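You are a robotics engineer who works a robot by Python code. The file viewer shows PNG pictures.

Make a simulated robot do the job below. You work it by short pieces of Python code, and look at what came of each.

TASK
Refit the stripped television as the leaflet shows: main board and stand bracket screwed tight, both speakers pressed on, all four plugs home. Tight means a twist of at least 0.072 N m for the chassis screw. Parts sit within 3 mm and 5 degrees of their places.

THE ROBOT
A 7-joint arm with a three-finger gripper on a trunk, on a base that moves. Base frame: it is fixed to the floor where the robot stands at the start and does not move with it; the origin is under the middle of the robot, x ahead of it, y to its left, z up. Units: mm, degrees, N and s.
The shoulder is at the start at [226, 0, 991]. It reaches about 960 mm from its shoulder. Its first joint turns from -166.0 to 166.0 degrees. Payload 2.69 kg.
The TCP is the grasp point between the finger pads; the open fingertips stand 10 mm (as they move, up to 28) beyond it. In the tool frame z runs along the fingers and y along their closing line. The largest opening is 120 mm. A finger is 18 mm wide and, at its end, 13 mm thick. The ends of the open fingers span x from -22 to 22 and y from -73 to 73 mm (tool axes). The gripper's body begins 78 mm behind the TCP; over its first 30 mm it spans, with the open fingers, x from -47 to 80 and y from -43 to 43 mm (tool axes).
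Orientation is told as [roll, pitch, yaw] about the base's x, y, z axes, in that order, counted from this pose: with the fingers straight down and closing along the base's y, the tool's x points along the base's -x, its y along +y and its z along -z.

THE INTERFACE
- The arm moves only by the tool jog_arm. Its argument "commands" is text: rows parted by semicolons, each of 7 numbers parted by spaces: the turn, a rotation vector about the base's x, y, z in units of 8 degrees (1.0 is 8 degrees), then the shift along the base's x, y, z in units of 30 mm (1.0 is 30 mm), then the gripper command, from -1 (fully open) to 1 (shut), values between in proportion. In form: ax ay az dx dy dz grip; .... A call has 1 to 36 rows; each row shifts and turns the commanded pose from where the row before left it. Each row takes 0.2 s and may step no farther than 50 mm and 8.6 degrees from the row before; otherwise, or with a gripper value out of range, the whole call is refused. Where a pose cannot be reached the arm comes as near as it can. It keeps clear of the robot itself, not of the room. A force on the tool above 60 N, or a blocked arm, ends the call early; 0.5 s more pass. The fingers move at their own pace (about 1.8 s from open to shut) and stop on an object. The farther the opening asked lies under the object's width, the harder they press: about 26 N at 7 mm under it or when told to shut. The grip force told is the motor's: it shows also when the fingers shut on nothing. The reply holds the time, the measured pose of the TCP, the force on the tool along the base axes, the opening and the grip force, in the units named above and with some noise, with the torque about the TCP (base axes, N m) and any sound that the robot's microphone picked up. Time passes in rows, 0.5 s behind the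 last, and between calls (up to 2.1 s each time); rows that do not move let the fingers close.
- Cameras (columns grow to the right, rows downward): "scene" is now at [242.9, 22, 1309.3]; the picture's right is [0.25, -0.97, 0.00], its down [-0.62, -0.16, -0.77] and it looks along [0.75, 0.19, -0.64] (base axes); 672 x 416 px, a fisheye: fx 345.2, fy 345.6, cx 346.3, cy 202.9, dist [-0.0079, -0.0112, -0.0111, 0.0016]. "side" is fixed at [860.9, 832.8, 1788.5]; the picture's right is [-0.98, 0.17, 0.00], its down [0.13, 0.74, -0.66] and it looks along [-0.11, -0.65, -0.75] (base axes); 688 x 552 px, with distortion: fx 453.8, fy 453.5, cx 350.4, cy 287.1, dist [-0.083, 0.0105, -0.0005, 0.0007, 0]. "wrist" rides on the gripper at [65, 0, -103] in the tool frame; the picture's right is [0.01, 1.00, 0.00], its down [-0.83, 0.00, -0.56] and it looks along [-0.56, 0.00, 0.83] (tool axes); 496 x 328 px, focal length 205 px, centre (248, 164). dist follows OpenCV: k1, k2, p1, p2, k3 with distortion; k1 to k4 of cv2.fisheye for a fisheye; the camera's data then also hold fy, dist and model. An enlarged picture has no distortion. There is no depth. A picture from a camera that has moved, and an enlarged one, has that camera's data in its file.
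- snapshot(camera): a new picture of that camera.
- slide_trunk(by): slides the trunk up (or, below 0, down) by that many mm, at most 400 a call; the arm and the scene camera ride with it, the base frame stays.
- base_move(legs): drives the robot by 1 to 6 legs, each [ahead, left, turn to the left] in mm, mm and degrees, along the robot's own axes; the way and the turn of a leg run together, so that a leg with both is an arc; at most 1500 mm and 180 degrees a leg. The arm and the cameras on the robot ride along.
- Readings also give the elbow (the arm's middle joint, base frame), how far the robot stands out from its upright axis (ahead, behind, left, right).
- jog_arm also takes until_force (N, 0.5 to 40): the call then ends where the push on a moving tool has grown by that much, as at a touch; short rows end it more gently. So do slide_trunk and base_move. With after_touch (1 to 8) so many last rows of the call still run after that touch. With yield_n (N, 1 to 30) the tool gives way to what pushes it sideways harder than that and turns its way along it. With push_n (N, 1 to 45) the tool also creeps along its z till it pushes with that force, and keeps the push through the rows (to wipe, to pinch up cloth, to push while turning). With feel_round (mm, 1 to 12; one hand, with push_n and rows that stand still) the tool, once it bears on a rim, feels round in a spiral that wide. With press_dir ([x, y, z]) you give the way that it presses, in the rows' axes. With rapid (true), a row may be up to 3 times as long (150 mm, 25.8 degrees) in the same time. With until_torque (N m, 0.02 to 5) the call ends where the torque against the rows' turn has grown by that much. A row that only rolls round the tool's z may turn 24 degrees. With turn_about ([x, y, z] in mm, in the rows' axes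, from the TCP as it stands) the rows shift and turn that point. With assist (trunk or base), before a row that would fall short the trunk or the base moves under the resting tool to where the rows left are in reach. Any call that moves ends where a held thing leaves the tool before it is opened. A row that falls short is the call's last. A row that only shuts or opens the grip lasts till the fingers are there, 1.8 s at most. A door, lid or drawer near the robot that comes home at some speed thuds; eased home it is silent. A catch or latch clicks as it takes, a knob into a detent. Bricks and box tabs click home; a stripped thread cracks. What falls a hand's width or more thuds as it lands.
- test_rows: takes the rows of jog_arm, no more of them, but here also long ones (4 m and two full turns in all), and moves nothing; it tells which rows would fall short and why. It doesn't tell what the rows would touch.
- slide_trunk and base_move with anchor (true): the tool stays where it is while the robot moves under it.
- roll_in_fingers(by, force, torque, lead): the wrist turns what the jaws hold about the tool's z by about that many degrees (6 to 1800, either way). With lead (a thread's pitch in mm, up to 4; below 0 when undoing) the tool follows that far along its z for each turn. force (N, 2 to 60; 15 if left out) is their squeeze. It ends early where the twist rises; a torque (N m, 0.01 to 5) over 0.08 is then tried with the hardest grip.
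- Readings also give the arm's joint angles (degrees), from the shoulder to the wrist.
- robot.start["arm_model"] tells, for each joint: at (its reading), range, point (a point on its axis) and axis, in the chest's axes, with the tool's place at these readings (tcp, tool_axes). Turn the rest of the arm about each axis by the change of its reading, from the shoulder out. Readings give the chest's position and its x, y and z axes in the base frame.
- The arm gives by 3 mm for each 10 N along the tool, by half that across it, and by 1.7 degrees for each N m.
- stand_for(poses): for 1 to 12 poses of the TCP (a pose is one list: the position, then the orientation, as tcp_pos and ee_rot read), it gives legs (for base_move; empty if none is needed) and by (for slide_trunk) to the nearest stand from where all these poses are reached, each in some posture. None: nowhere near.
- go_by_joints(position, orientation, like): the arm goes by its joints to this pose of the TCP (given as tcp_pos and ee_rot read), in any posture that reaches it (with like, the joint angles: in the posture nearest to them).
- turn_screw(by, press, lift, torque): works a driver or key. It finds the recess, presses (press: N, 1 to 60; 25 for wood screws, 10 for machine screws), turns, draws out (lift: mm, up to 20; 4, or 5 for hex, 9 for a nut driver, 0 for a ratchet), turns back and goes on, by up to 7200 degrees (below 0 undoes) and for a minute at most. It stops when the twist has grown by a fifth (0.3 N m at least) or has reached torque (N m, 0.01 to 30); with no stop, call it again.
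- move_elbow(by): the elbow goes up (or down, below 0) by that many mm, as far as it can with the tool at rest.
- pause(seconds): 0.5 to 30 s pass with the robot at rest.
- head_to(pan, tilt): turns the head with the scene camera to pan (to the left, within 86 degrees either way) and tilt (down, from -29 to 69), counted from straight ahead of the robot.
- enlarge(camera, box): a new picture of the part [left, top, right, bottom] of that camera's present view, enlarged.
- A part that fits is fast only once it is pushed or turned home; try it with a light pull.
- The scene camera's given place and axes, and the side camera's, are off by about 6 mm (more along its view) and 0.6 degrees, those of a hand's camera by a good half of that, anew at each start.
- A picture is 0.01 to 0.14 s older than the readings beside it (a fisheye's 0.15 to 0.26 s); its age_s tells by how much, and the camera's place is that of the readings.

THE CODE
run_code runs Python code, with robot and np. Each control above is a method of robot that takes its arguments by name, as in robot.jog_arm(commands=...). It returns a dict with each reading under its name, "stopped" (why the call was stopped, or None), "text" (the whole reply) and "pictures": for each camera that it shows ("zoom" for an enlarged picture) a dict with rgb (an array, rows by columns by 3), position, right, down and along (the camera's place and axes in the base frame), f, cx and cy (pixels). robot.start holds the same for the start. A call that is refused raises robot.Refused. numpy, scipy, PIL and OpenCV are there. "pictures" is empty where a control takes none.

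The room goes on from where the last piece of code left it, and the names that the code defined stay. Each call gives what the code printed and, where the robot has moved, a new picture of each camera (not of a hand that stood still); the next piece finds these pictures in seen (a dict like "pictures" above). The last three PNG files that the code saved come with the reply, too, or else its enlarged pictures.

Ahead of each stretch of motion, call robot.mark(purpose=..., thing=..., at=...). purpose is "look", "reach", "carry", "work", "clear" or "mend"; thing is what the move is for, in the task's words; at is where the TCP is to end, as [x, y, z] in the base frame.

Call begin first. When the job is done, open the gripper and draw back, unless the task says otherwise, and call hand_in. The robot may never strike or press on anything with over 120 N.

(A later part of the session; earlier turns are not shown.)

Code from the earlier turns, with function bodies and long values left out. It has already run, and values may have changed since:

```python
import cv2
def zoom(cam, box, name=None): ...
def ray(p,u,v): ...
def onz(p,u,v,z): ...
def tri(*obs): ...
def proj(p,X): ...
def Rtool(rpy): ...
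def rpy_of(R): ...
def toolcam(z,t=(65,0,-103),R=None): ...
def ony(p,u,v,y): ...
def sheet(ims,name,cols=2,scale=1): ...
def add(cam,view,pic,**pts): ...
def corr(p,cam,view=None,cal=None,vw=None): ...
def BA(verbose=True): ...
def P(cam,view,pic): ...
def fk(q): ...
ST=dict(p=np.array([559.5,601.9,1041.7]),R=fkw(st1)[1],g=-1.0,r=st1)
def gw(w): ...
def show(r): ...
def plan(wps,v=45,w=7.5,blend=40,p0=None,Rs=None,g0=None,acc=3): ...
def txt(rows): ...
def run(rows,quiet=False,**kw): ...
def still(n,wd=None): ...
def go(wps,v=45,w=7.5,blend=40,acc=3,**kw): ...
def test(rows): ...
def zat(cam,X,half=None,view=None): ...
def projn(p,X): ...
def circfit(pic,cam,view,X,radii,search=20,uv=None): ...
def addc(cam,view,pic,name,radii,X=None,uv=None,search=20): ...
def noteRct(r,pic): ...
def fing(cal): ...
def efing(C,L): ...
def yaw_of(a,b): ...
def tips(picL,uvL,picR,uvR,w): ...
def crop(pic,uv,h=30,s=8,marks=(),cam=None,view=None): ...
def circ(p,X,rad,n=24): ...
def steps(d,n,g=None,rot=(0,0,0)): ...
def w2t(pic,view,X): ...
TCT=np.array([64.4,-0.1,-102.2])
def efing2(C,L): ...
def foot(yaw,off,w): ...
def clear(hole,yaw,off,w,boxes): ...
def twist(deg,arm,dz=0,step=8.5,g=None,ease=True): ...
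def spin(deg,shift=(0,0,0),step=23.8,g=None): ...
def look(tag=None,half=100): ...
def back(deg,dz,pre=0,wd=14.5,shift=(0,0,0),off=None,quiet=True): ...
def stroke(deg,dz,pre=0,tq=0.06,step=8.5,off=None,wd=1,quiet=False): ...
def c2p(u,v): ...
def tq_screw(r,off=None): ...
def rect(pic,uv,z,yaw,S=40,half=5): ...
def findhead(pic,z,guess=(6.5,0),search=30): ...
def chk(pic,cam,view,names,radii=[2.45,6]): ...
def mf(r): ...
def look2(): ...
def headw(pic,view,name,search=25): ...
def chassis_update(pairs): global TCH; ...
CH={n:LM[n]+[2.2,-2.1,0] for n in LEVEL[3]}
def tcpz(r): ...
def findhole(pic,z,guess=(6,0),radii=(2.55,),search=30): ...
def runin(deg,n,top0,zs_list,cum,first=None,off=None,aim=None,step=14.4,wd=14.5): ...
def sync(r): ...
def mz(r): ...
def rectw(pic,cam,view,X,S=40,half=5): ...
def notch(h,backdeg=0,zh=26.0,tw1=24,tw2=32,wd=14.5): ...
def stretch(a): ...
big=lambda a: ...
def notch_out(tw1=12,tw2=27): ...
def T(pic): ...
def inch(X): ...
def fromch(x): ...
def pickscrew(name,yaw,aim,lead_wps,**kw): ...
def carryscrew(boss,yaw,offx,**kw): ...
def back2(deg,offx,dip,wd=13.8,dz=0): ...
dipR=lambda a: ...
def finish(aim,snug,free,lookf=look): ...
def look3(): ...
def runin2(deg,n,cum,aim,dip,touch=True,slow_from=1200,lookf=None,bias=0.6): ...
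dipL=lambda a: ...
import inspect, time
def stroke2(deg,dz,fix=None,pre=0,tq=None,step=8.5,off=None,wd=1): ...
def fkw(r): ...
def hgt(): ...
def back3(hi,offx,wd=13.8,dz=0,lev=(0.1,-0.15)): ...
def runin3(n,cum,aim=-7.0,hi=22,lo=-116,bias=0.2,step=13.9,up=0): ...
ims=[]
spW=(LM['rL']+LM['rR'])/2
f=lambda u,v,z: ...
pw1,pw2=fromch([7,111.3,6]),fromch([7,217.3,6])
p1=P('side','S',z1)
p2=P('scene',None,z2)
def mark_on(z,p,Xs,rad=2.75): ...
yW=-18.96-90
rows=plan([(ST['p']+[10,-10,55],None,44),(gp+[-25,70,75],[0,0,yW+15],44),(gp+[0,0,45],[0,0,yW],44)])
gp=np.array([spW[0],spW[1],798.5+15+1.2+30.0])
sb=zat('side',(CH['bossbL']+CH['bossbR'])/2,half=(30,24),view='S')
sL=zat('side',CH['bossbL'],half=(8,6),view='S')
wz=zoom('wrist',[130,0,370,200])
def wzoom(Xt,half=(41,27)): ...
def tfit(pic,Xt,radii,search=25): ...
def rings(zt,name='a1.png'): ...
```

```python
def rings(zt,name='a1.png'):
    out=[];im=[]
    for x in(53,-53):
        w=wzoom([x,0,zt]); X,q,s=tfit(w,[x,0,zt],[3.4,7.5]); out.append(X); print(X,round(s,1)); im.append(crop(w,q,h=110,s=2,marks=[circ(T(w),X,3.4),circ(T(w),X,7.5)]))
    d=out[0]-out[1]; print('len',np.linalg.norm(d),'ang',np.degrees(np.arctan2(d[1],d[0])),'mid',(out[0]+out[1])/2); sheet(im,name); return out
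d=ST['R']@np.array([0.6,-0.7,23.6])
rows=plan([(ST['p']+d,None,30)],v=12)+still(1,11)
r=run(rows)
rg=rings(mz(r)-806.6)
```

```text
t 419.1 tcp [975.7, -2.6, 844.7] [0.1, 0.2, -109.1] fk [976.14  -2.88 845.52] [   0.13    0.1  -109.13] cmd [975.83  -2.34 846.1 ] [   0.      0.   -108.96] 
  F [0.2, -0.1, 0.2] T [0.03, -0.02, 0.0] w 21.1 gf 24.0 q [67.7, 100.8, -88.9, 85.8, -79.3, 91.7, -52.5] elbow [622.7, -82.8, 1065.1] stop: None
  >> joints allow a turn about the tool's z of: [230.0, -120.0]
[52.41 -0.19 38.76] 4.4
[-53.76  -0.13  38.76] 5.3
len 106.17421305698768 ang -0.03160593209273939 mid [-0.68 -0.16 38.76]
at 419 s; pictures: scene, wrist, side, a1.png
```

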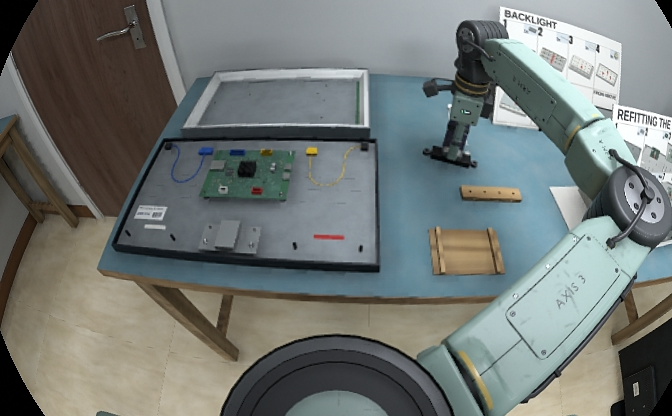

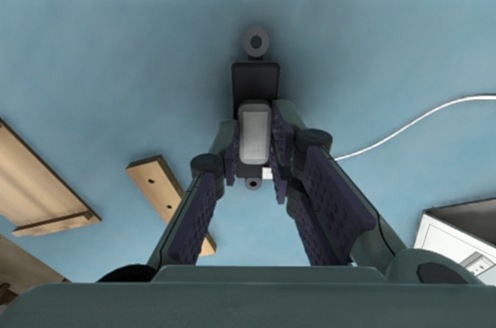

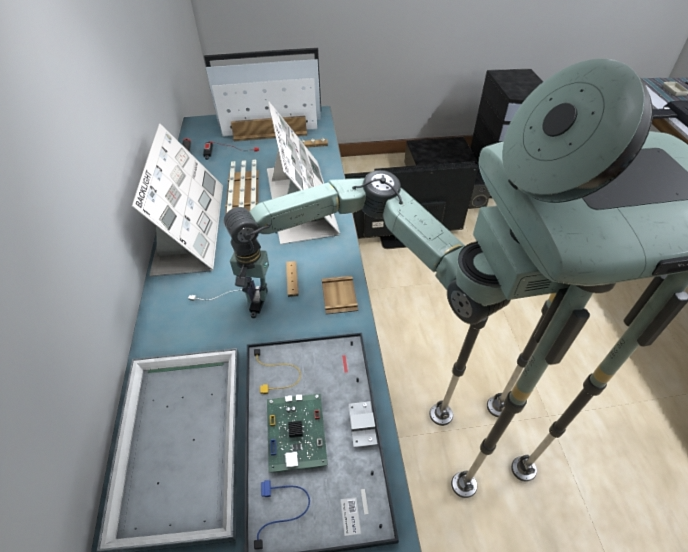

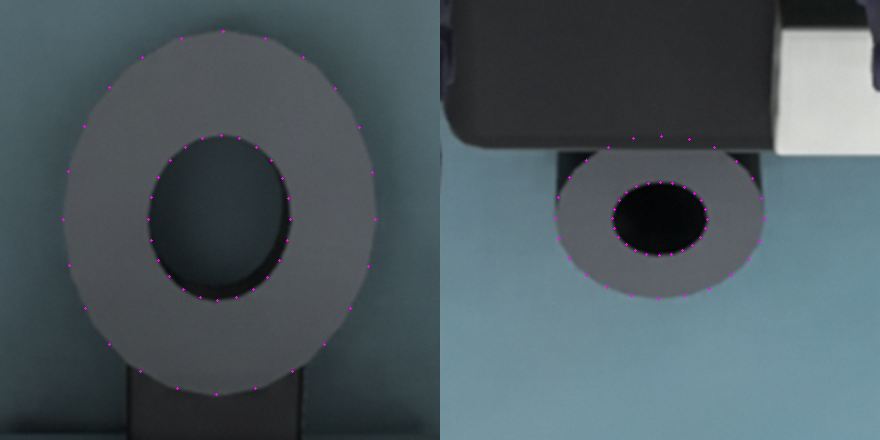

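```python
tgtW=(pw1+pw2)/2
robot.mark(purpose='carry',thing='white speaker',at=[float(tgtW[0]),float(tgtW[1]),861.0])
rows=plan([(ST['p']+[8,0,70],None,None),([1000,10,1050],None,None),([985,70,1090],[0,0,-104],None)],v=30,blend=60)
test(rows+plan([([928,596,1085],[0,0,-86],None)],p0=[985,70,1090],Rs=Rtool([0,0,-104])))
r=run(rows)
z1=zat('side',[1000,40,960],half=(70,56),view='S'); z2=zat('scene',[1000,40,960],half=(70,70))
sheet([z1,z2],'a1.png')
```

```text
26 every row is in reach
t 422.0 tcp [985.3, 71.0, 1090.5] [-0.1, -0.1, -103.8] fk [ 984.9    71.21 1089.3 ] [  -0.14   -0.12 -103.85] cmd [ 985.   70. 1090.] [   0.    0. -104.] 
  F [0.9, 0.1, -1.3] T [-0.01, 0.0, -0.03] w 21.1 gf 24.2 q [54.7, 119.2, -77.4, 65.6, -66.8, 112.2, -57.4] elbow [664.1, -3.5, 1179.3] stop: None
  >> joints allow a turn about the tool's z of: [230.0, -110.0]
at 423 s; pictures: scene, wrist, side, a1.png
```

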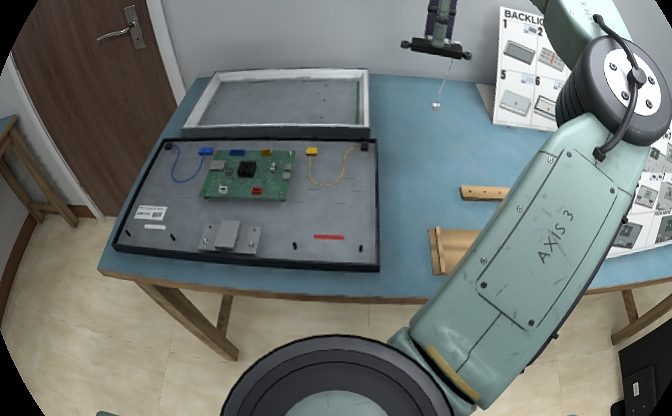

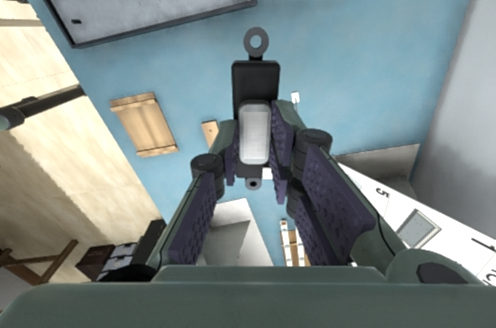

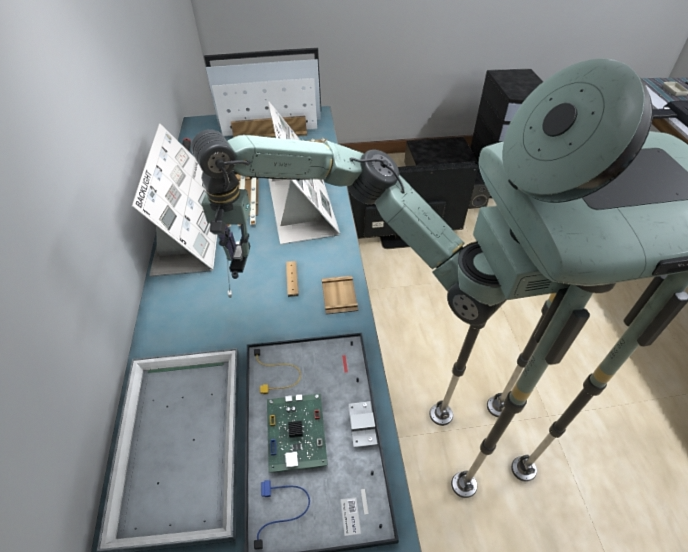

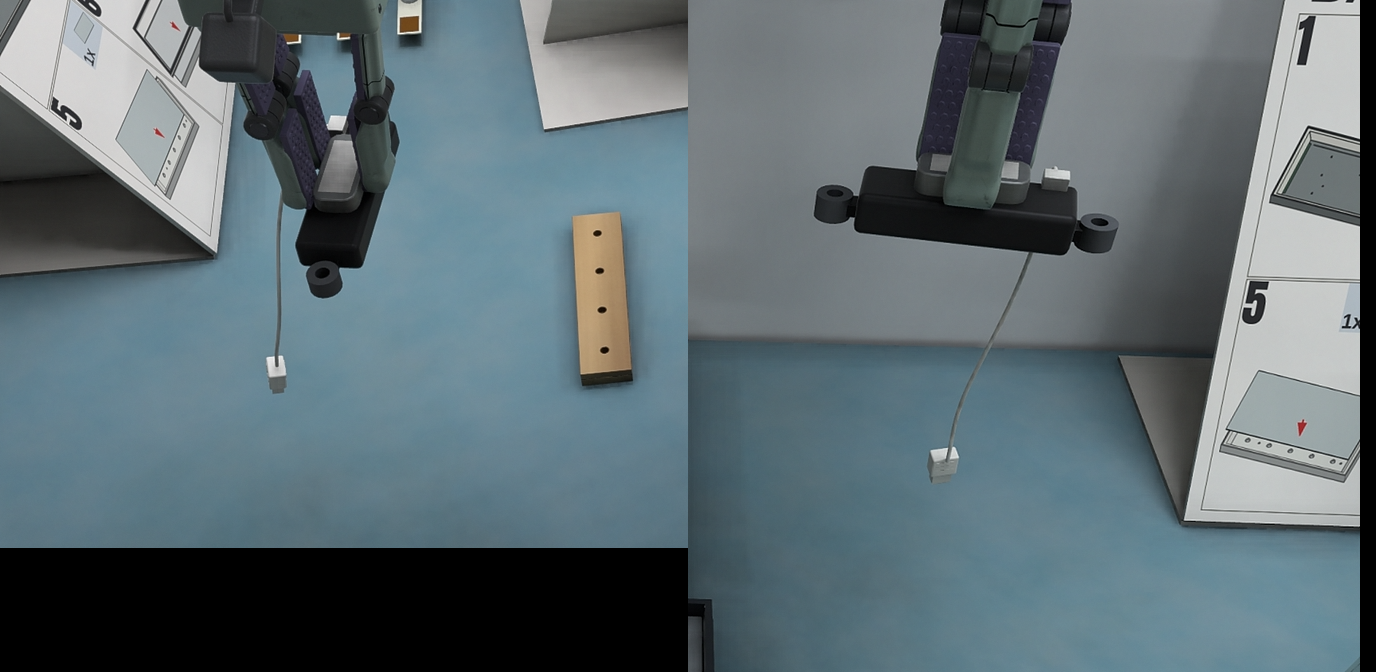

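```python
print(tri((P('side','S',z1),278,389),(P('scene',None,z2),941-688,480)))
z1=zat('side',[1020,60,880],half=(25,20),view='S'); z2=zat('scene',[1020,60,880],half=(25,25)); wz=zoom('wrist',[254,70,336,124])
z3=zat('side',fromch([150,160,-10]),half=(55,44),view='S'); p3=P('side','S',z3); a=z3['rgb'].copy()
for x in range(20,260,20):
    for y in range(80,241,20):
        q=projn(p3,fromch([x,y,-10]))[0]; cv2.circle(a,(int(q[0]),int(q[1])),2 if (x%100==0 and y%100==0) else 1,(255,0,255),-1)
sheet([z1,z2,a,wz],'a1.png')
```

```text
(array([1055.86,   27.94,  868.65]), [0.42, 0.42])
at 424 s; pictures: a1.png
```

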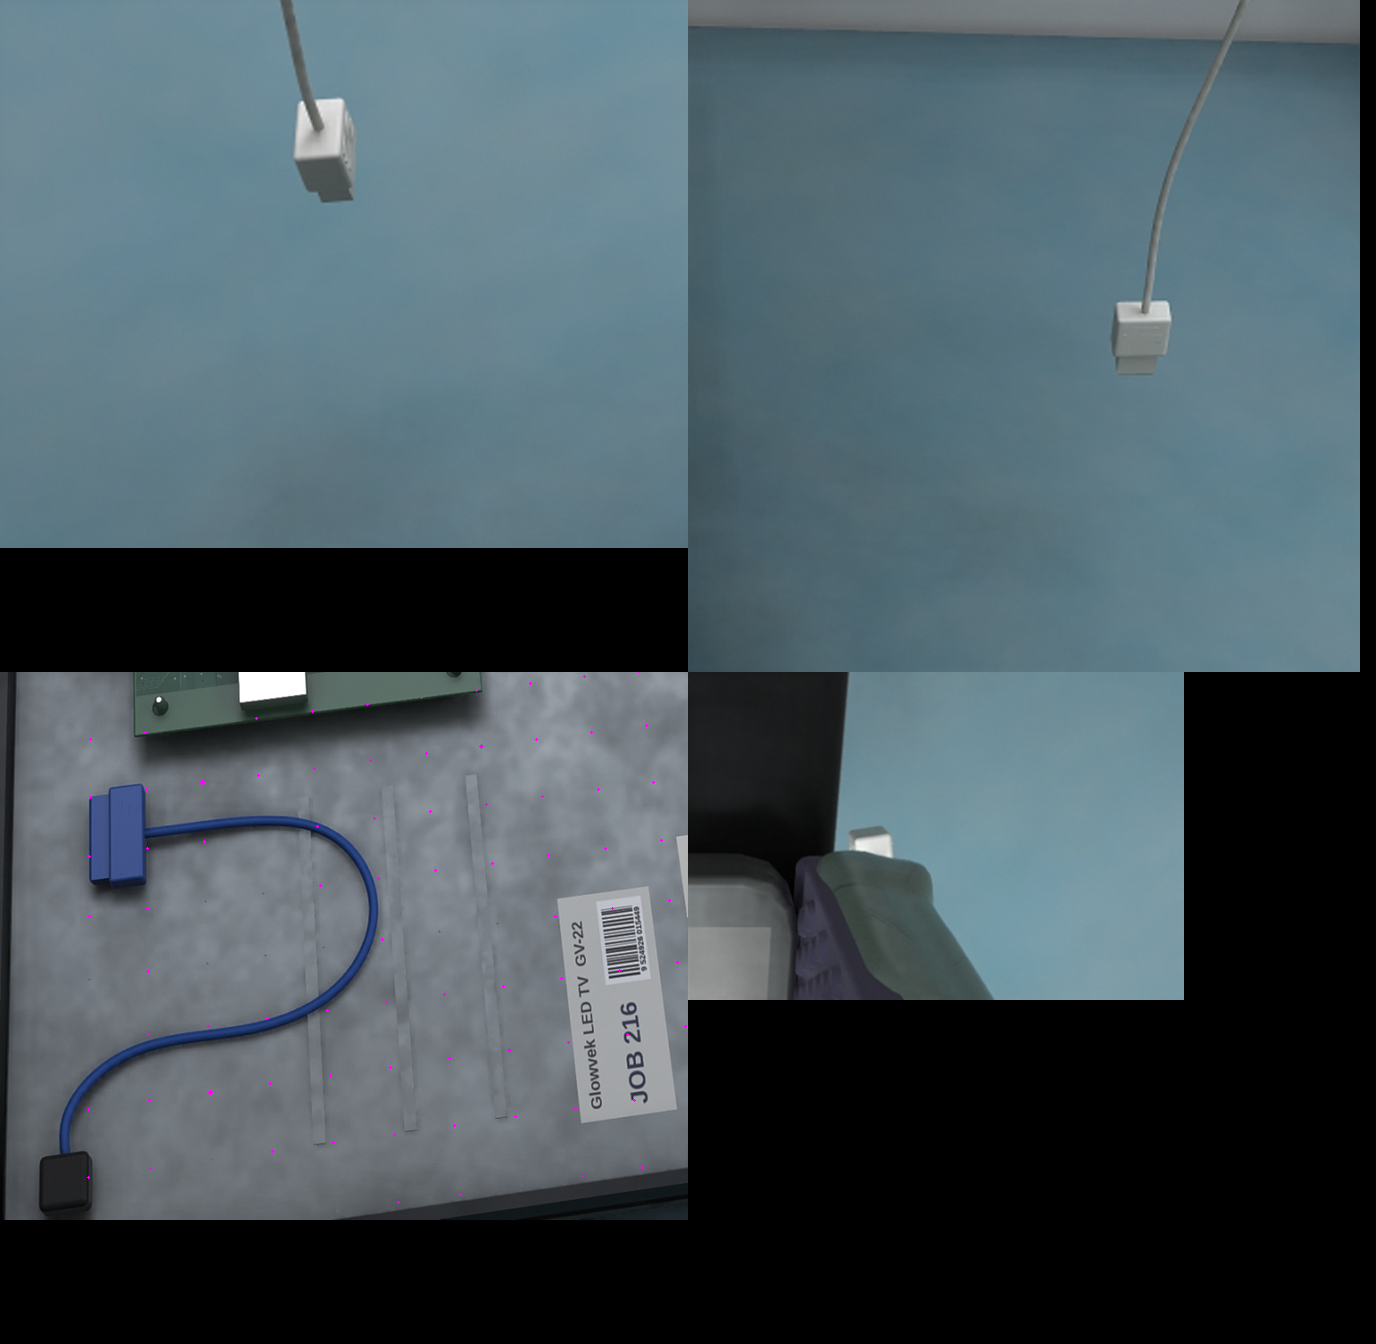

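```python
ims=[]
for i in range(8):
    z=zoom('side',[205,255,265,320]); ims.append(cv2.resize(z['rgb'],None,fx=0.9,fy=0.9)); time.sleep(0.3)
sheet(ims,'a1.png',cols=4)
```

```text
at 424 s; pictures: none, as the robot has not moved
```

```python
_sheet=sheet
def sheet(ims,name,cols=2,scale=1):
    w=max((i['rgb'] if isinstance(i,dict) else i).shape[1] for i in ims)*cols; h=max((i['rgb'] if isinstance(i,dict) else i).shape[0] for i in ims)*((len(ims)+cols-1)//cols)
    _sheet(ims,name,cols,min(scale,1990/w,1990/h))
sheet(ims,'a1.png',cols=4,scale=0.7)
```

```text
at 424 s; pictures: a1.png
```

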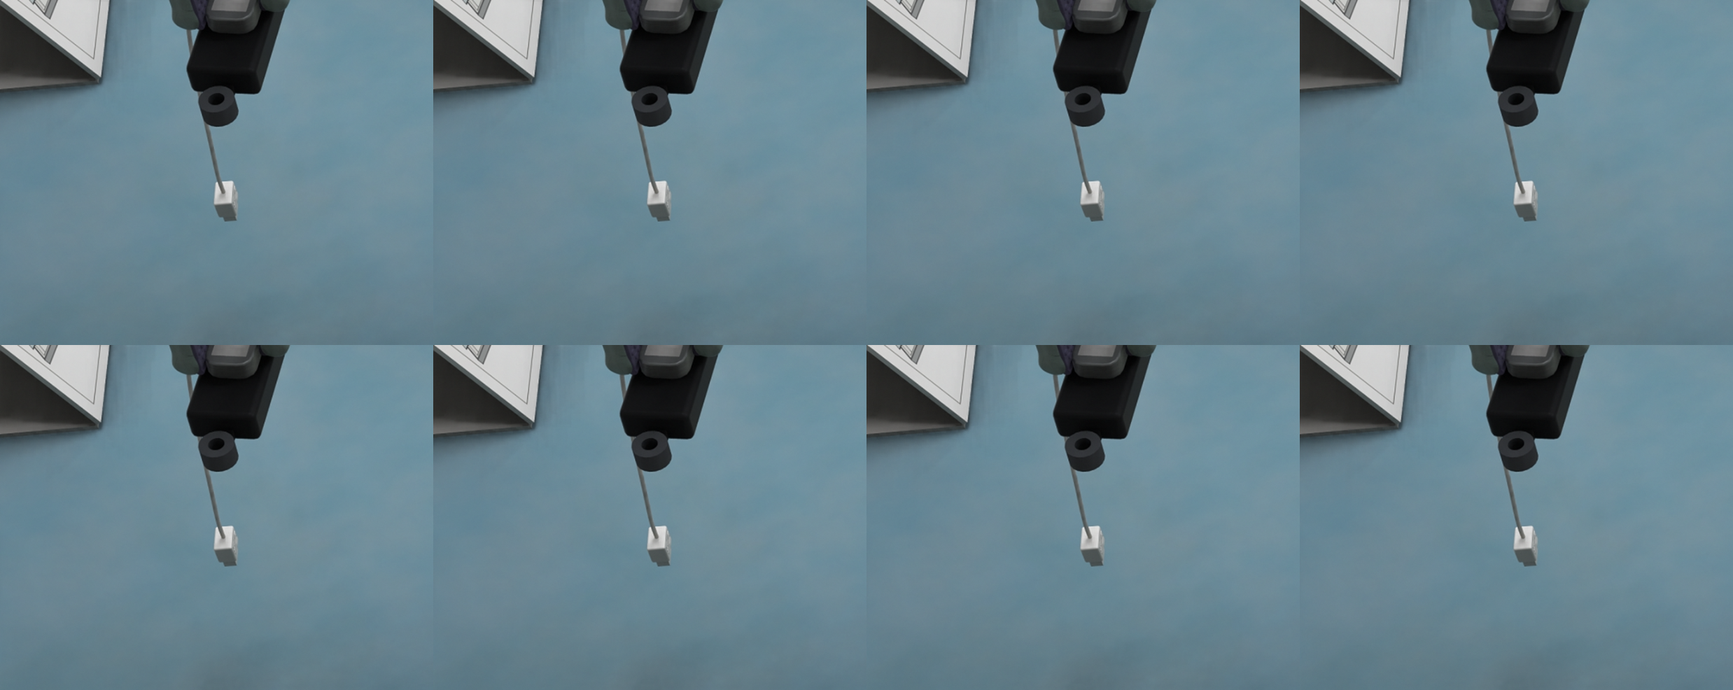

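```python
ych=-2.85
rows=plan([([858,535,1088],[0,0,-95],None),([842,593,1062],[0,0,-90+ych],None)],v=32,blend=40,acc=5)
r=run(rows+still(3))
z1=zat('side',[877,560,850],half=(40,32),view='S'); z2=zat('scene',[877,560,850],half=(40,40))
sheet([z1,z2],'a1.png')
```

```text
t 429.2 tcp [840.1, 591.2, 1061.2] [-0.3, 0.2, -93.0] fk [ 842.26  593.72 1061.73] [ -0.19   0.25 -93.01] cmd [ 842.  593. 1062.] [  0.     0.   -92.85] 
  F [-0.1, 0.5, 0.1] T [-0.04, 0.04, -0.01] w 21.1 gf 24.2 q [1.3, 120.1, -79.1, 76.5, -61.9, 105.8, -4.8] elbow [764.7, 257.6, 1183.0] stop: None
  >> mean force: [0.32, 0.41, -0.66]
  >> joints allow a turn about the tool's z of: [170.0, -170.0]
at 430 s; pictures: scene, wrist, side, a1.png
```

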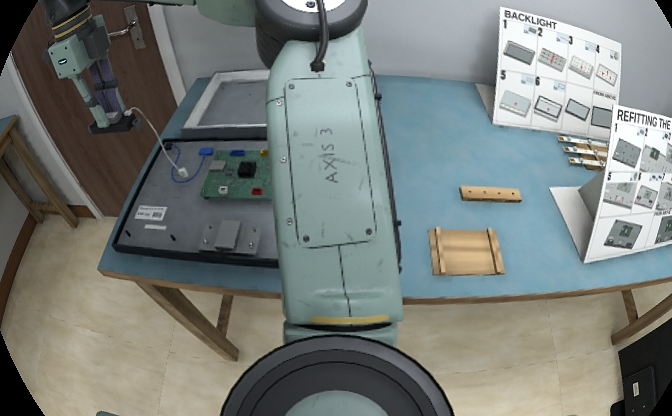

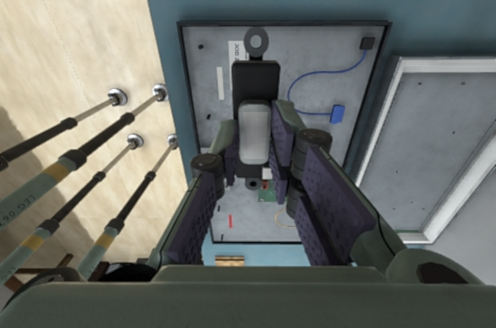

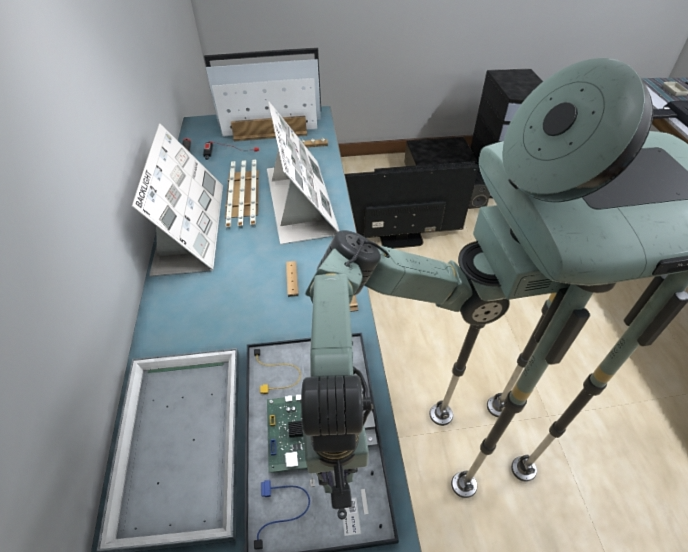

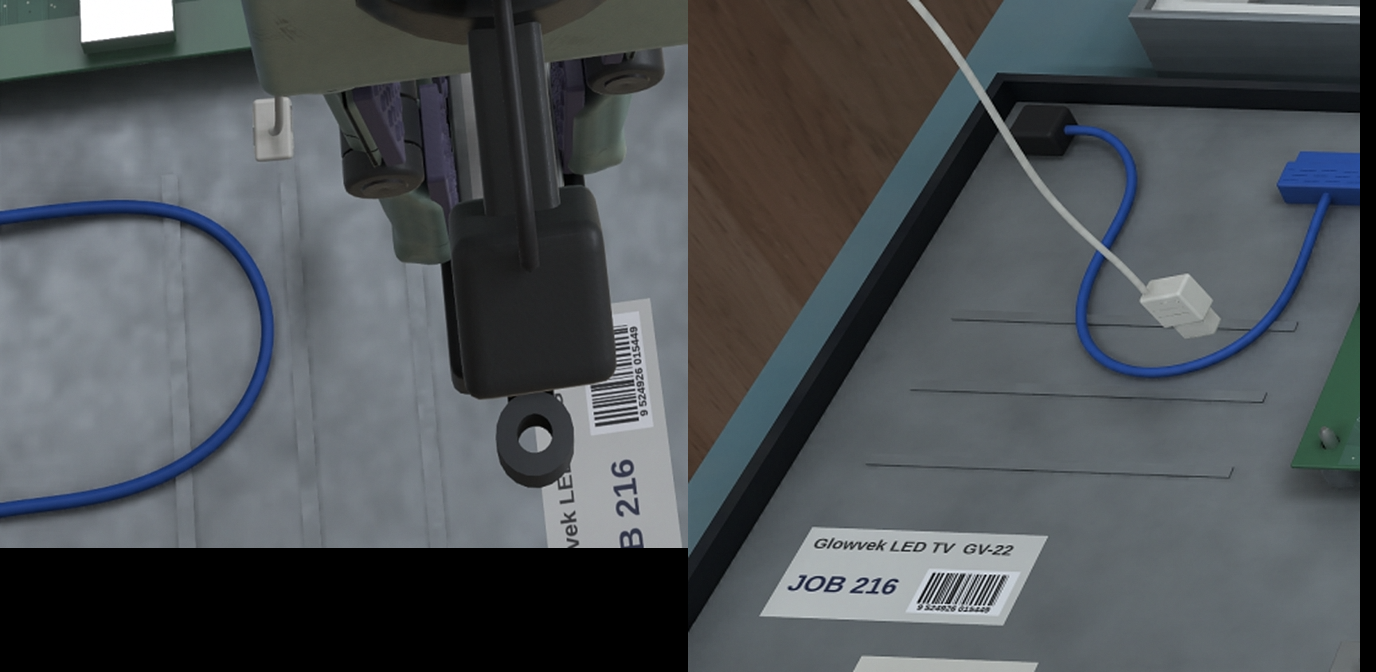

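```python
print(tri((P('side','S',z1),277,131),(P('scene',None,z2),1151-688,296)))
z1=zat('side',[877,560,850],half=(40,32),view='S'); z2=zat('scene',[870,570,940],half=(60,60))
sheet([z1,z2],'a1.png')
```

```text
(array([888.82, 530.04, 864.97]), [3.04, 3.04])
at 431 s; pictures: a1.png
```

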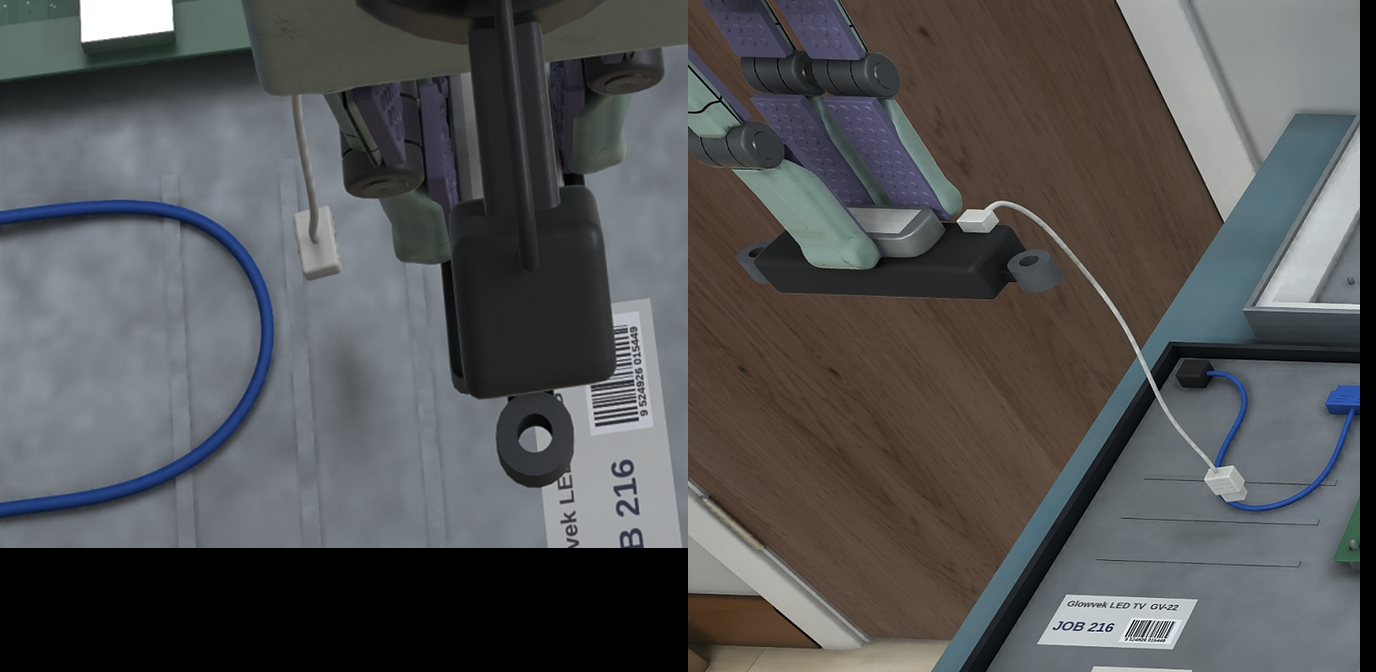

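```python
X,e=tri((P('side','S',z1),317,241),(P('scene',None,z2),1218-688,473)); print(X,e)
dn=X[2]-19-815; print(dn)
rows=plan([(ST['p']+[-4,4,-(dn-4)],None,None)],v=6)+steps([0,0,-9],12)
r=run(rows)
z1=zat('side',[877,560,825],half=(30,24),view='S'); z2=zat('scene',[870,565,880],half=(45,45))
sheet([z1,z2],'a1.png')
```

```text
[885.1  552.92 859.84] [0.61, 0.61]
25.83686725258906
t 435.2 tcp [838.6, 597.2, 1032.4] [-0.3, 0.2, -93.0] fk [ 839.46  596.86 1030.92] [ -0.13   0.12 -93.15] cmd [ 838.    597.   1031.16] [  0.     0.   -92.85] 
  F [-1.0, 0.5, -1.2] T [-0.01, 0.04, 0.0] w 21.1 gf 23.9 q [2.1, 118.1, -80.3, 80.6, -63.0, 102.8, -2.8] elbow [773.2, 253.1, 1173.2] stop: None
  >> joints allow a turn about the tool's z of: [170.0, -170.0]
at 436 s; pictures: scene, wrist, side, a1.png
```

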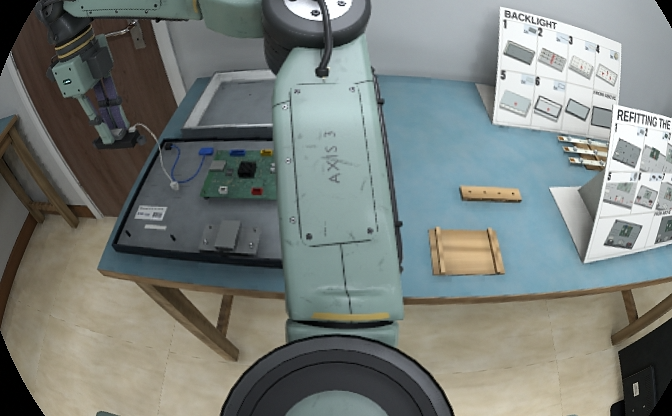

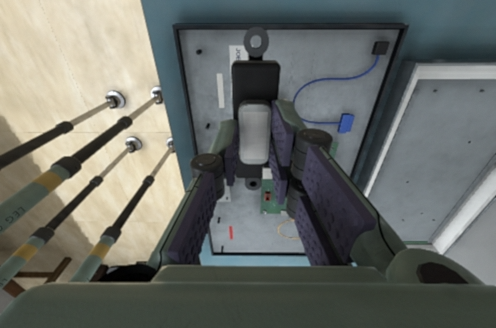

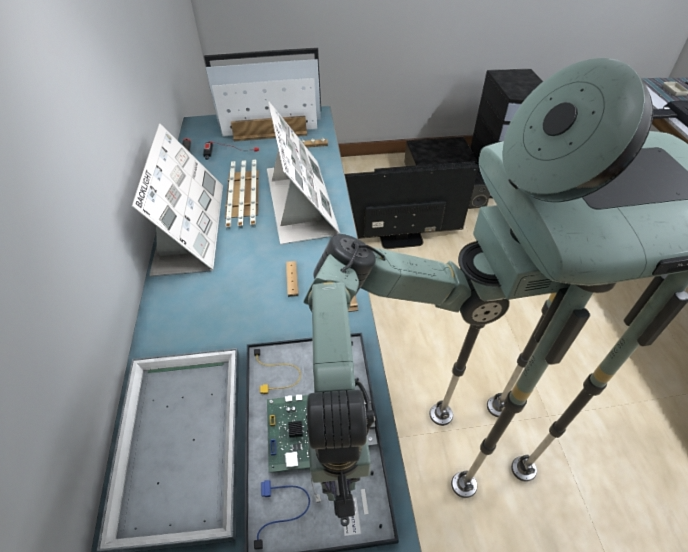

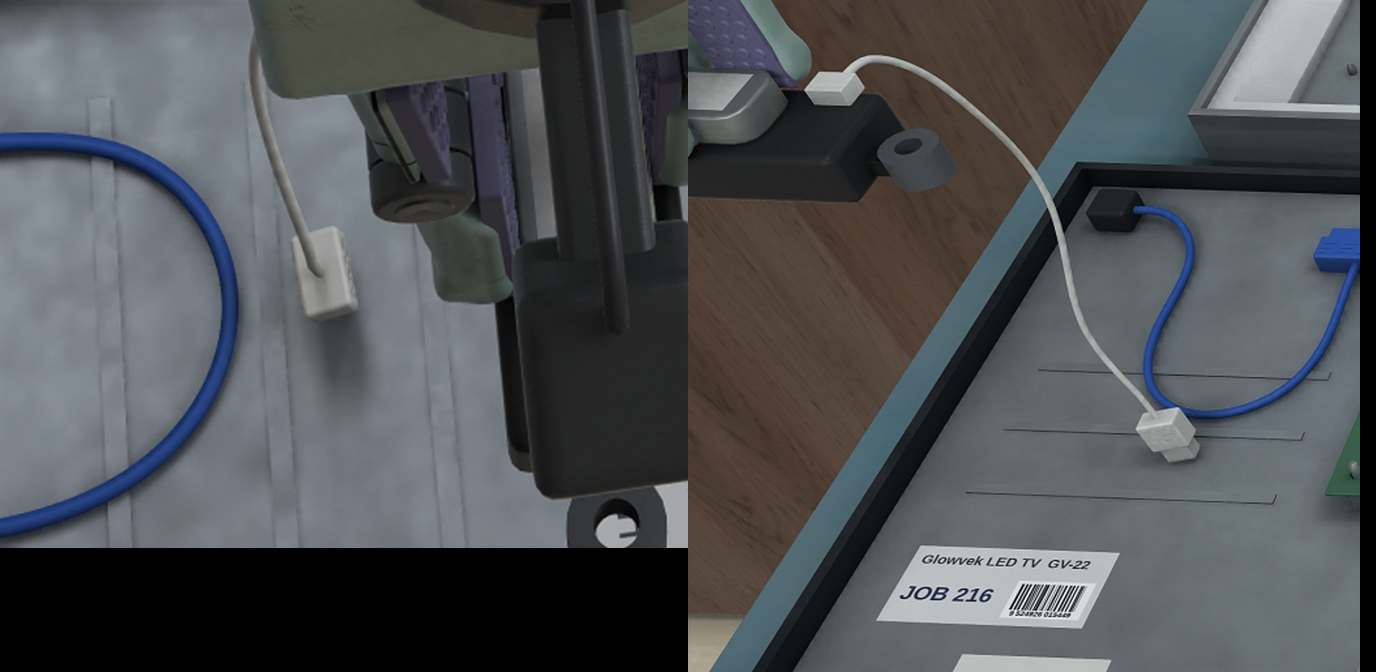

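```python
Rw=Rtool([0,0,-90+ych]); mid=(rg[0]+rg[1])/2
pW=np.array([tgtW[0],tgtW[1],831+8+5])-Rw@mid
r=go([([785,585,975],None,None),(pW+[0,0,25],None,None),(pW,None,None)],v=18,blend=50,acc=4)
z1=zat('side',[820,570,825],half=(45,36),view='S'); z2=zat('scene',[820,570,830],half=(45,45))
rg2=rings(38.8,'a2.png')
sheet([z1,z2],'a1.png')
```

```text
t 438.5 tcp [765.3, 581.0, 881.3] [-0.3, 0.1, -93.0] fk [766.04 581.4  881.9 ] [ -0.17   0.12 -92.97] cmd [766.19 580.35 882.76] [  0.     0.   -92.85] 
  F [-0.4, 1.3, -0.2] T [-0.01, -0.01, 0.06] w 21.1 gf 24.1 q [7.5, 107.0, -84.1, 107.4, -71.9, 90.2, 13.8] elbow [802.6, 222.4, 1105.7] stop: None
  >> joints allow a turn about the tool's z of: [160.0, -190.0]
[52.4  -0.13 38.8 ] 3.8
[-53.81  -0.18  38.8 ] 5.0
len 106.21048427992534 ang 0.02965178431784287 mid [-0.7  -0.16 38.8 ]
at 440 s; pictures: scene, wrist, side, a2.png, a1.png
```

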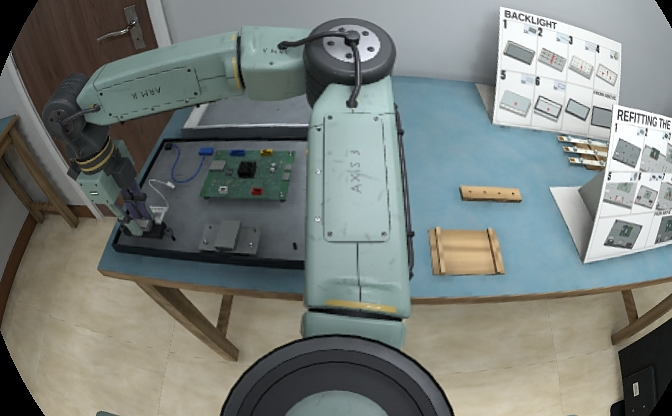

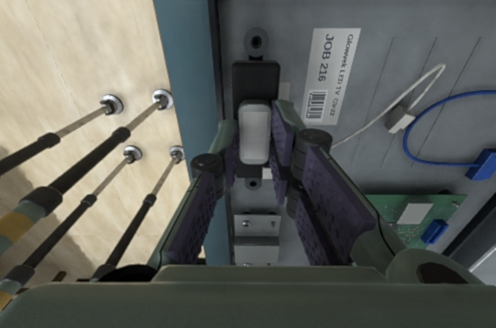

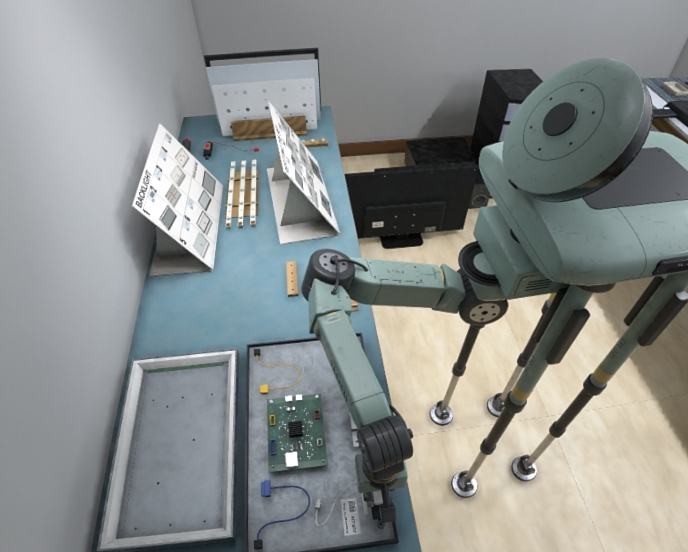

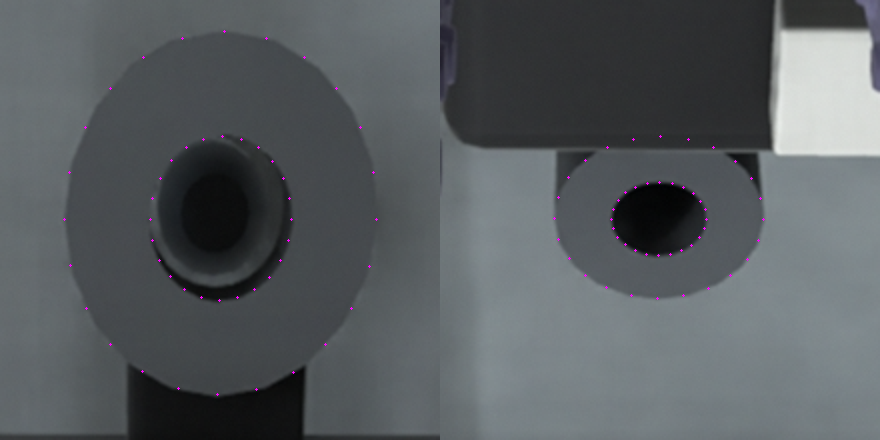

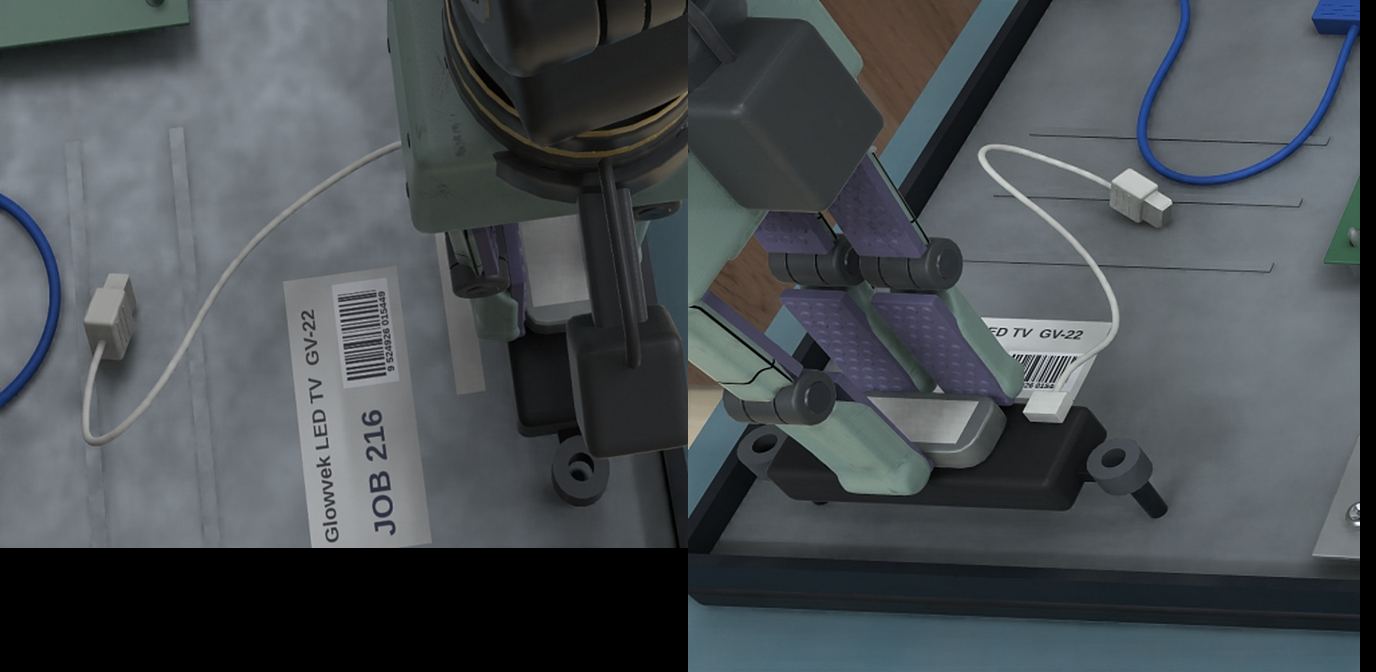

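```python
robot.mark(purpose='work',thing='white speaker',at=[float(pW[0]),float(pW[1]),861.0])
d=ST['R']@np.array([-0.75,-0.25,0])
r=run(steps(d+[0,0,-2],1)+steps([0,0,-22],11),until_force=7); print(mz(r)-46.8)
```

```text
t 443.5 tcp [766.0, 579.8, 861.4] [-0.2, 0.2, -93.0] fk [766.59 580.71 861.55] [ -0.11   0.2  -92.95] cmd [765.91 579.61 858.76] [  0.     0.   -92.85] 
  F [0.1, 0.5, -0.1] T [0.05, -0.01, 0.03] w 21.1 gf 25.1 q [7.6, 105.7, -86.0, 108.5, -73.8, 88.5, 14.2] elbow [805.2, 218.2, 1095.4] stop: stopped in row 12: the force on the tool changed by as much as was asked; the commanded pose now lies on the row's line, as far along as the tool got
  >> joints allow a turn about the tool's z of: [160.0, -190.0]
  >> heard: snap
  >> stopped in row 12: the force on the tool changed by as much as was asked; the commanded pose now lies on the row's line, as far along as the tool got
814.7219645875116
at 444 s; pictures: scene, wrist, side
```

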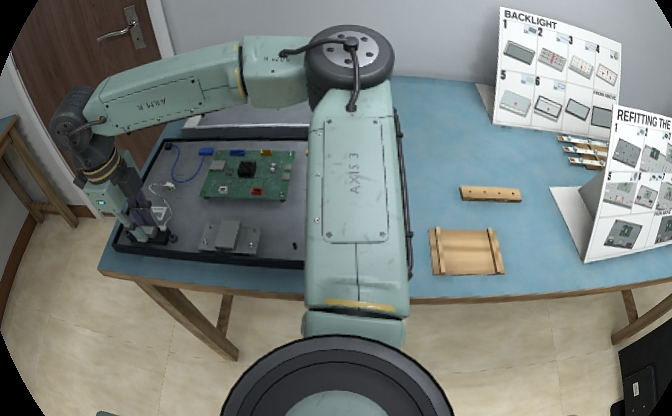

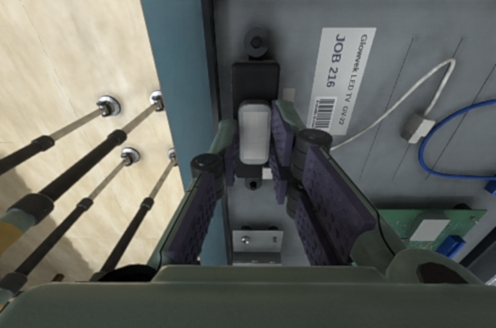

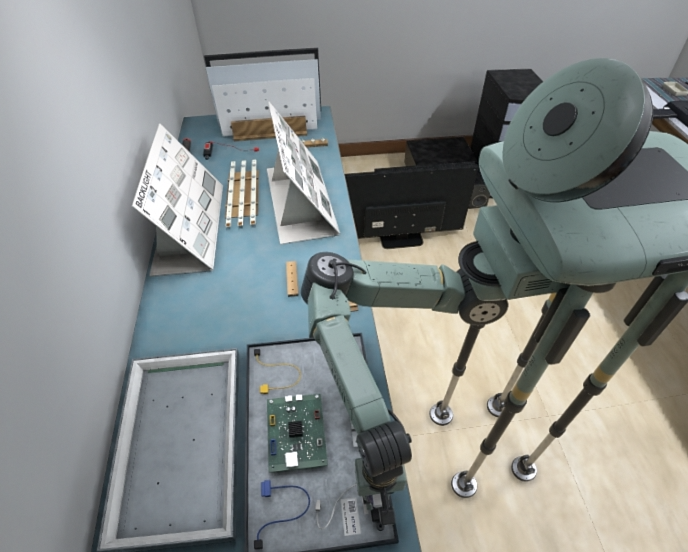

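```python
r=run(steps([0,0,-4.5],3)+still(2)); print(mz(r))
r=run(steps([0,0,5.5],4)+still(3)); print(mz(r))
rg3=rings(38.3,'a2.png')
```

```text
t 444.6 tcp [765.9, 579.7, 861.4] [-0.2, 0.3, -93.0] fk [766.53 580.84 860.92] [ -0.12   0.25 -92.97] cmd [766.44 580.48 857.01] [ -0.15   0.2  -92.97] 
  F [0.7, 2.0, 9.7] T [-0.03, -0.02, 0.0] w 21.1 gf 24.2 q [7.6, 105.6, -86.1, 108.5, -73.9, 88.4, 14.2] elbow [805.2, 218.2, 1095.4] stop: None
  >> mean force: [0.05, 3.14, 9.38]
  >> joints allow a turn about the tool's z of: [160.0, -190.0]
861.0123711174214
t 446.1 tcp [766.0, 579.7, 861.4] [-0.2, 0.3, -93.0] fk [765.95 581.25 861.23] [ -0.14   0.26 -92.85] cmd [766.44 580.48 862.51] [ -0.15   0.2  -92.97] 
  F [-0.6, 4.5, -2.5] T [0.04, -0.04, -0.01] w 21.1 gf 24.8 q [7.6, 105.7, -86.0, 108.6, -73.8, 88.4, 14.2] elbow [802.2, 217.7, 1094.1] stop: None
  >> mean force: [-0.09, 3.27, -2.54]
  >> joints allow a turn about the tool's z of: [160.0, -190.0]
861.2607683706331
[52.41 -0.13 38.3 ] 3.7
[-53.44  -0.15  38.3 ] 4.1
len 105.85219995928156 ang 0.013413901373553996 mid [-0.51 -0.14 38.3 ]
at 446 s; pictures: scene, wrist, side, a2.png
```

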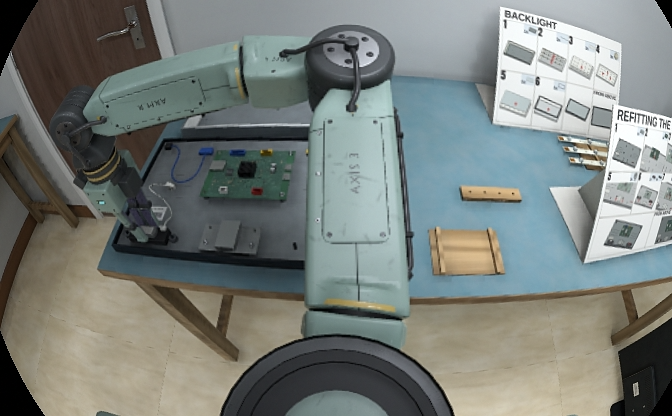

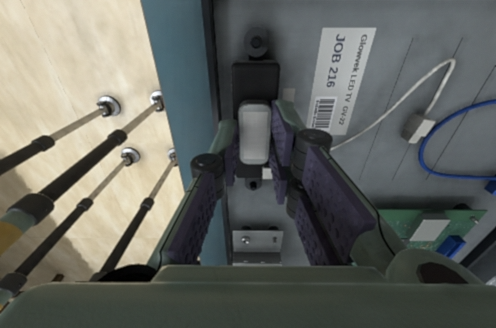

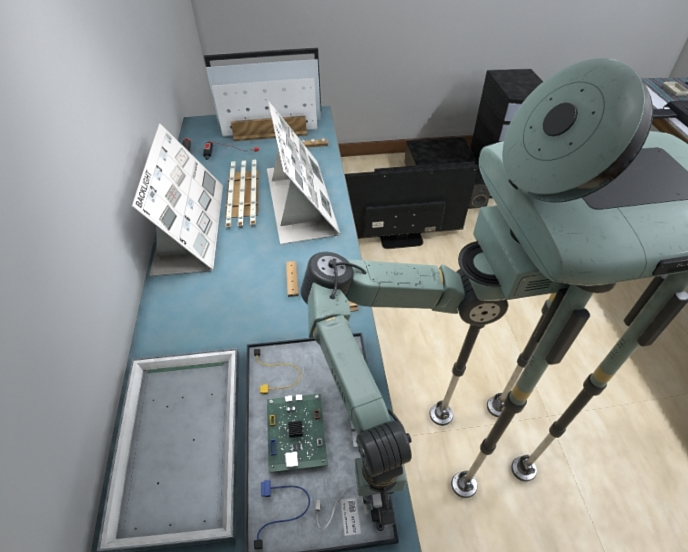

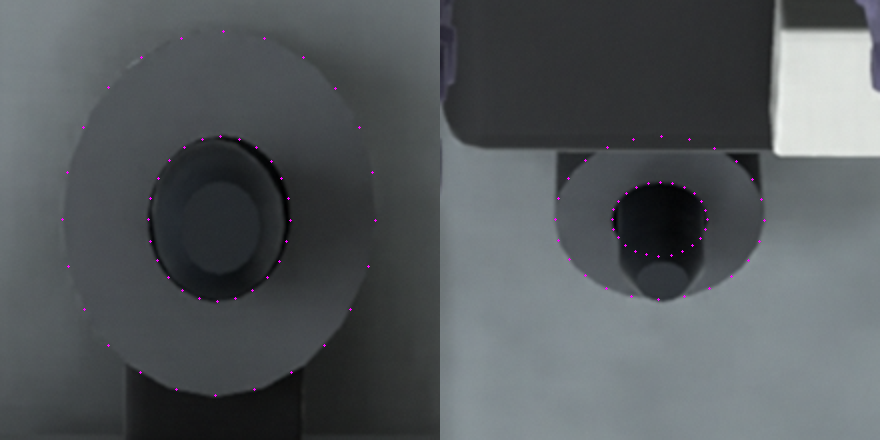

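```python
robot.mark(purpose='clear',thing='white speaker',at=[770.,560.,930.])
r=run(steps([0,0.6,-1],1,g=34)+still(1,34)+plan([(ST['p']+[0,0,35],None,34),([770,560,930],[0,0,-93],34)],v=25,p0=ST['p']+[0,0.6,-1],g0=gw(34)))
robot.mark(purpose='look',thing='red speaker',at=[770.,560.,930.])
r=robot.head_to(pan=-40,tilt=35)
z1=zoom('side',[170,40,350,184]); z3=zoom('side',[190,125,270,189])
sheet([z1,z3],'a1.png')
print(robot.start['arm_model'])
```

```text
t 448.0 tcp [769.4, 558.9, 930.8] [0.0, -0.1, -92.8] fk [769.68 560.6  929.86] [ -0.14  -0.13 -92.92] cmd [770. 560. 930.] [  0.   0. -93.] 
  F [-0.3, 0.6, 0.3] T [0.03, -0.01, 0.01] w 34.4 gf 0.0 q [10.8, 110.2, -79.0, 106.8, -67.3, 94.2, 11.7] elbow [790.9, 201.1, 1126.4] stop: None
  >> joints allow a turn about the tool's z of: [160.0, -190.0]
{'at': [-13.5, 112.43, -60.3, 107.93, -57.88, 108.53, -47.2], 'range': [[-164.0, 164.0], [-66.0, 124.0], [-147.0, 147.0], [2.0, 147.0], [-164.0, 164.0], [-115.0, 115.0], [-172.0, 172.0]], 'point': [[100.0, 0.0, 100.0], [100.0, 0.0, 0.0], [197.1, 23.3, 41.2], [409.9, 105.9, 153.5], [361.7, 201.9, 208.0], [203.9, 372.1, 285.8], [203.8, 372.2, 215.8]], 'axis': [[0.0, 0.0, -1.0], [0.2334, -0.9724, 0.0], [0.8988, 0.2158, 0.3816], [-0.2067, -0.5591, 0.8029], [-0.6445, 0.6952, 0.3182], [-0.7333, -0.6799, 0.0], [-0.0003, 0.0003, -1.0]], 'slides': [False, False, False, False, False, False, False], 'tcp': [203.8, 372.2, 50.4], 'tool_axes': [[-1.0, -0.0005, 0.0003], [-0.0005, 1.0, 0.0003], [-0.0003, 0.0003, -1.0]]}
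at 449 s; pictures: scene, wrist, side, a1.png
```

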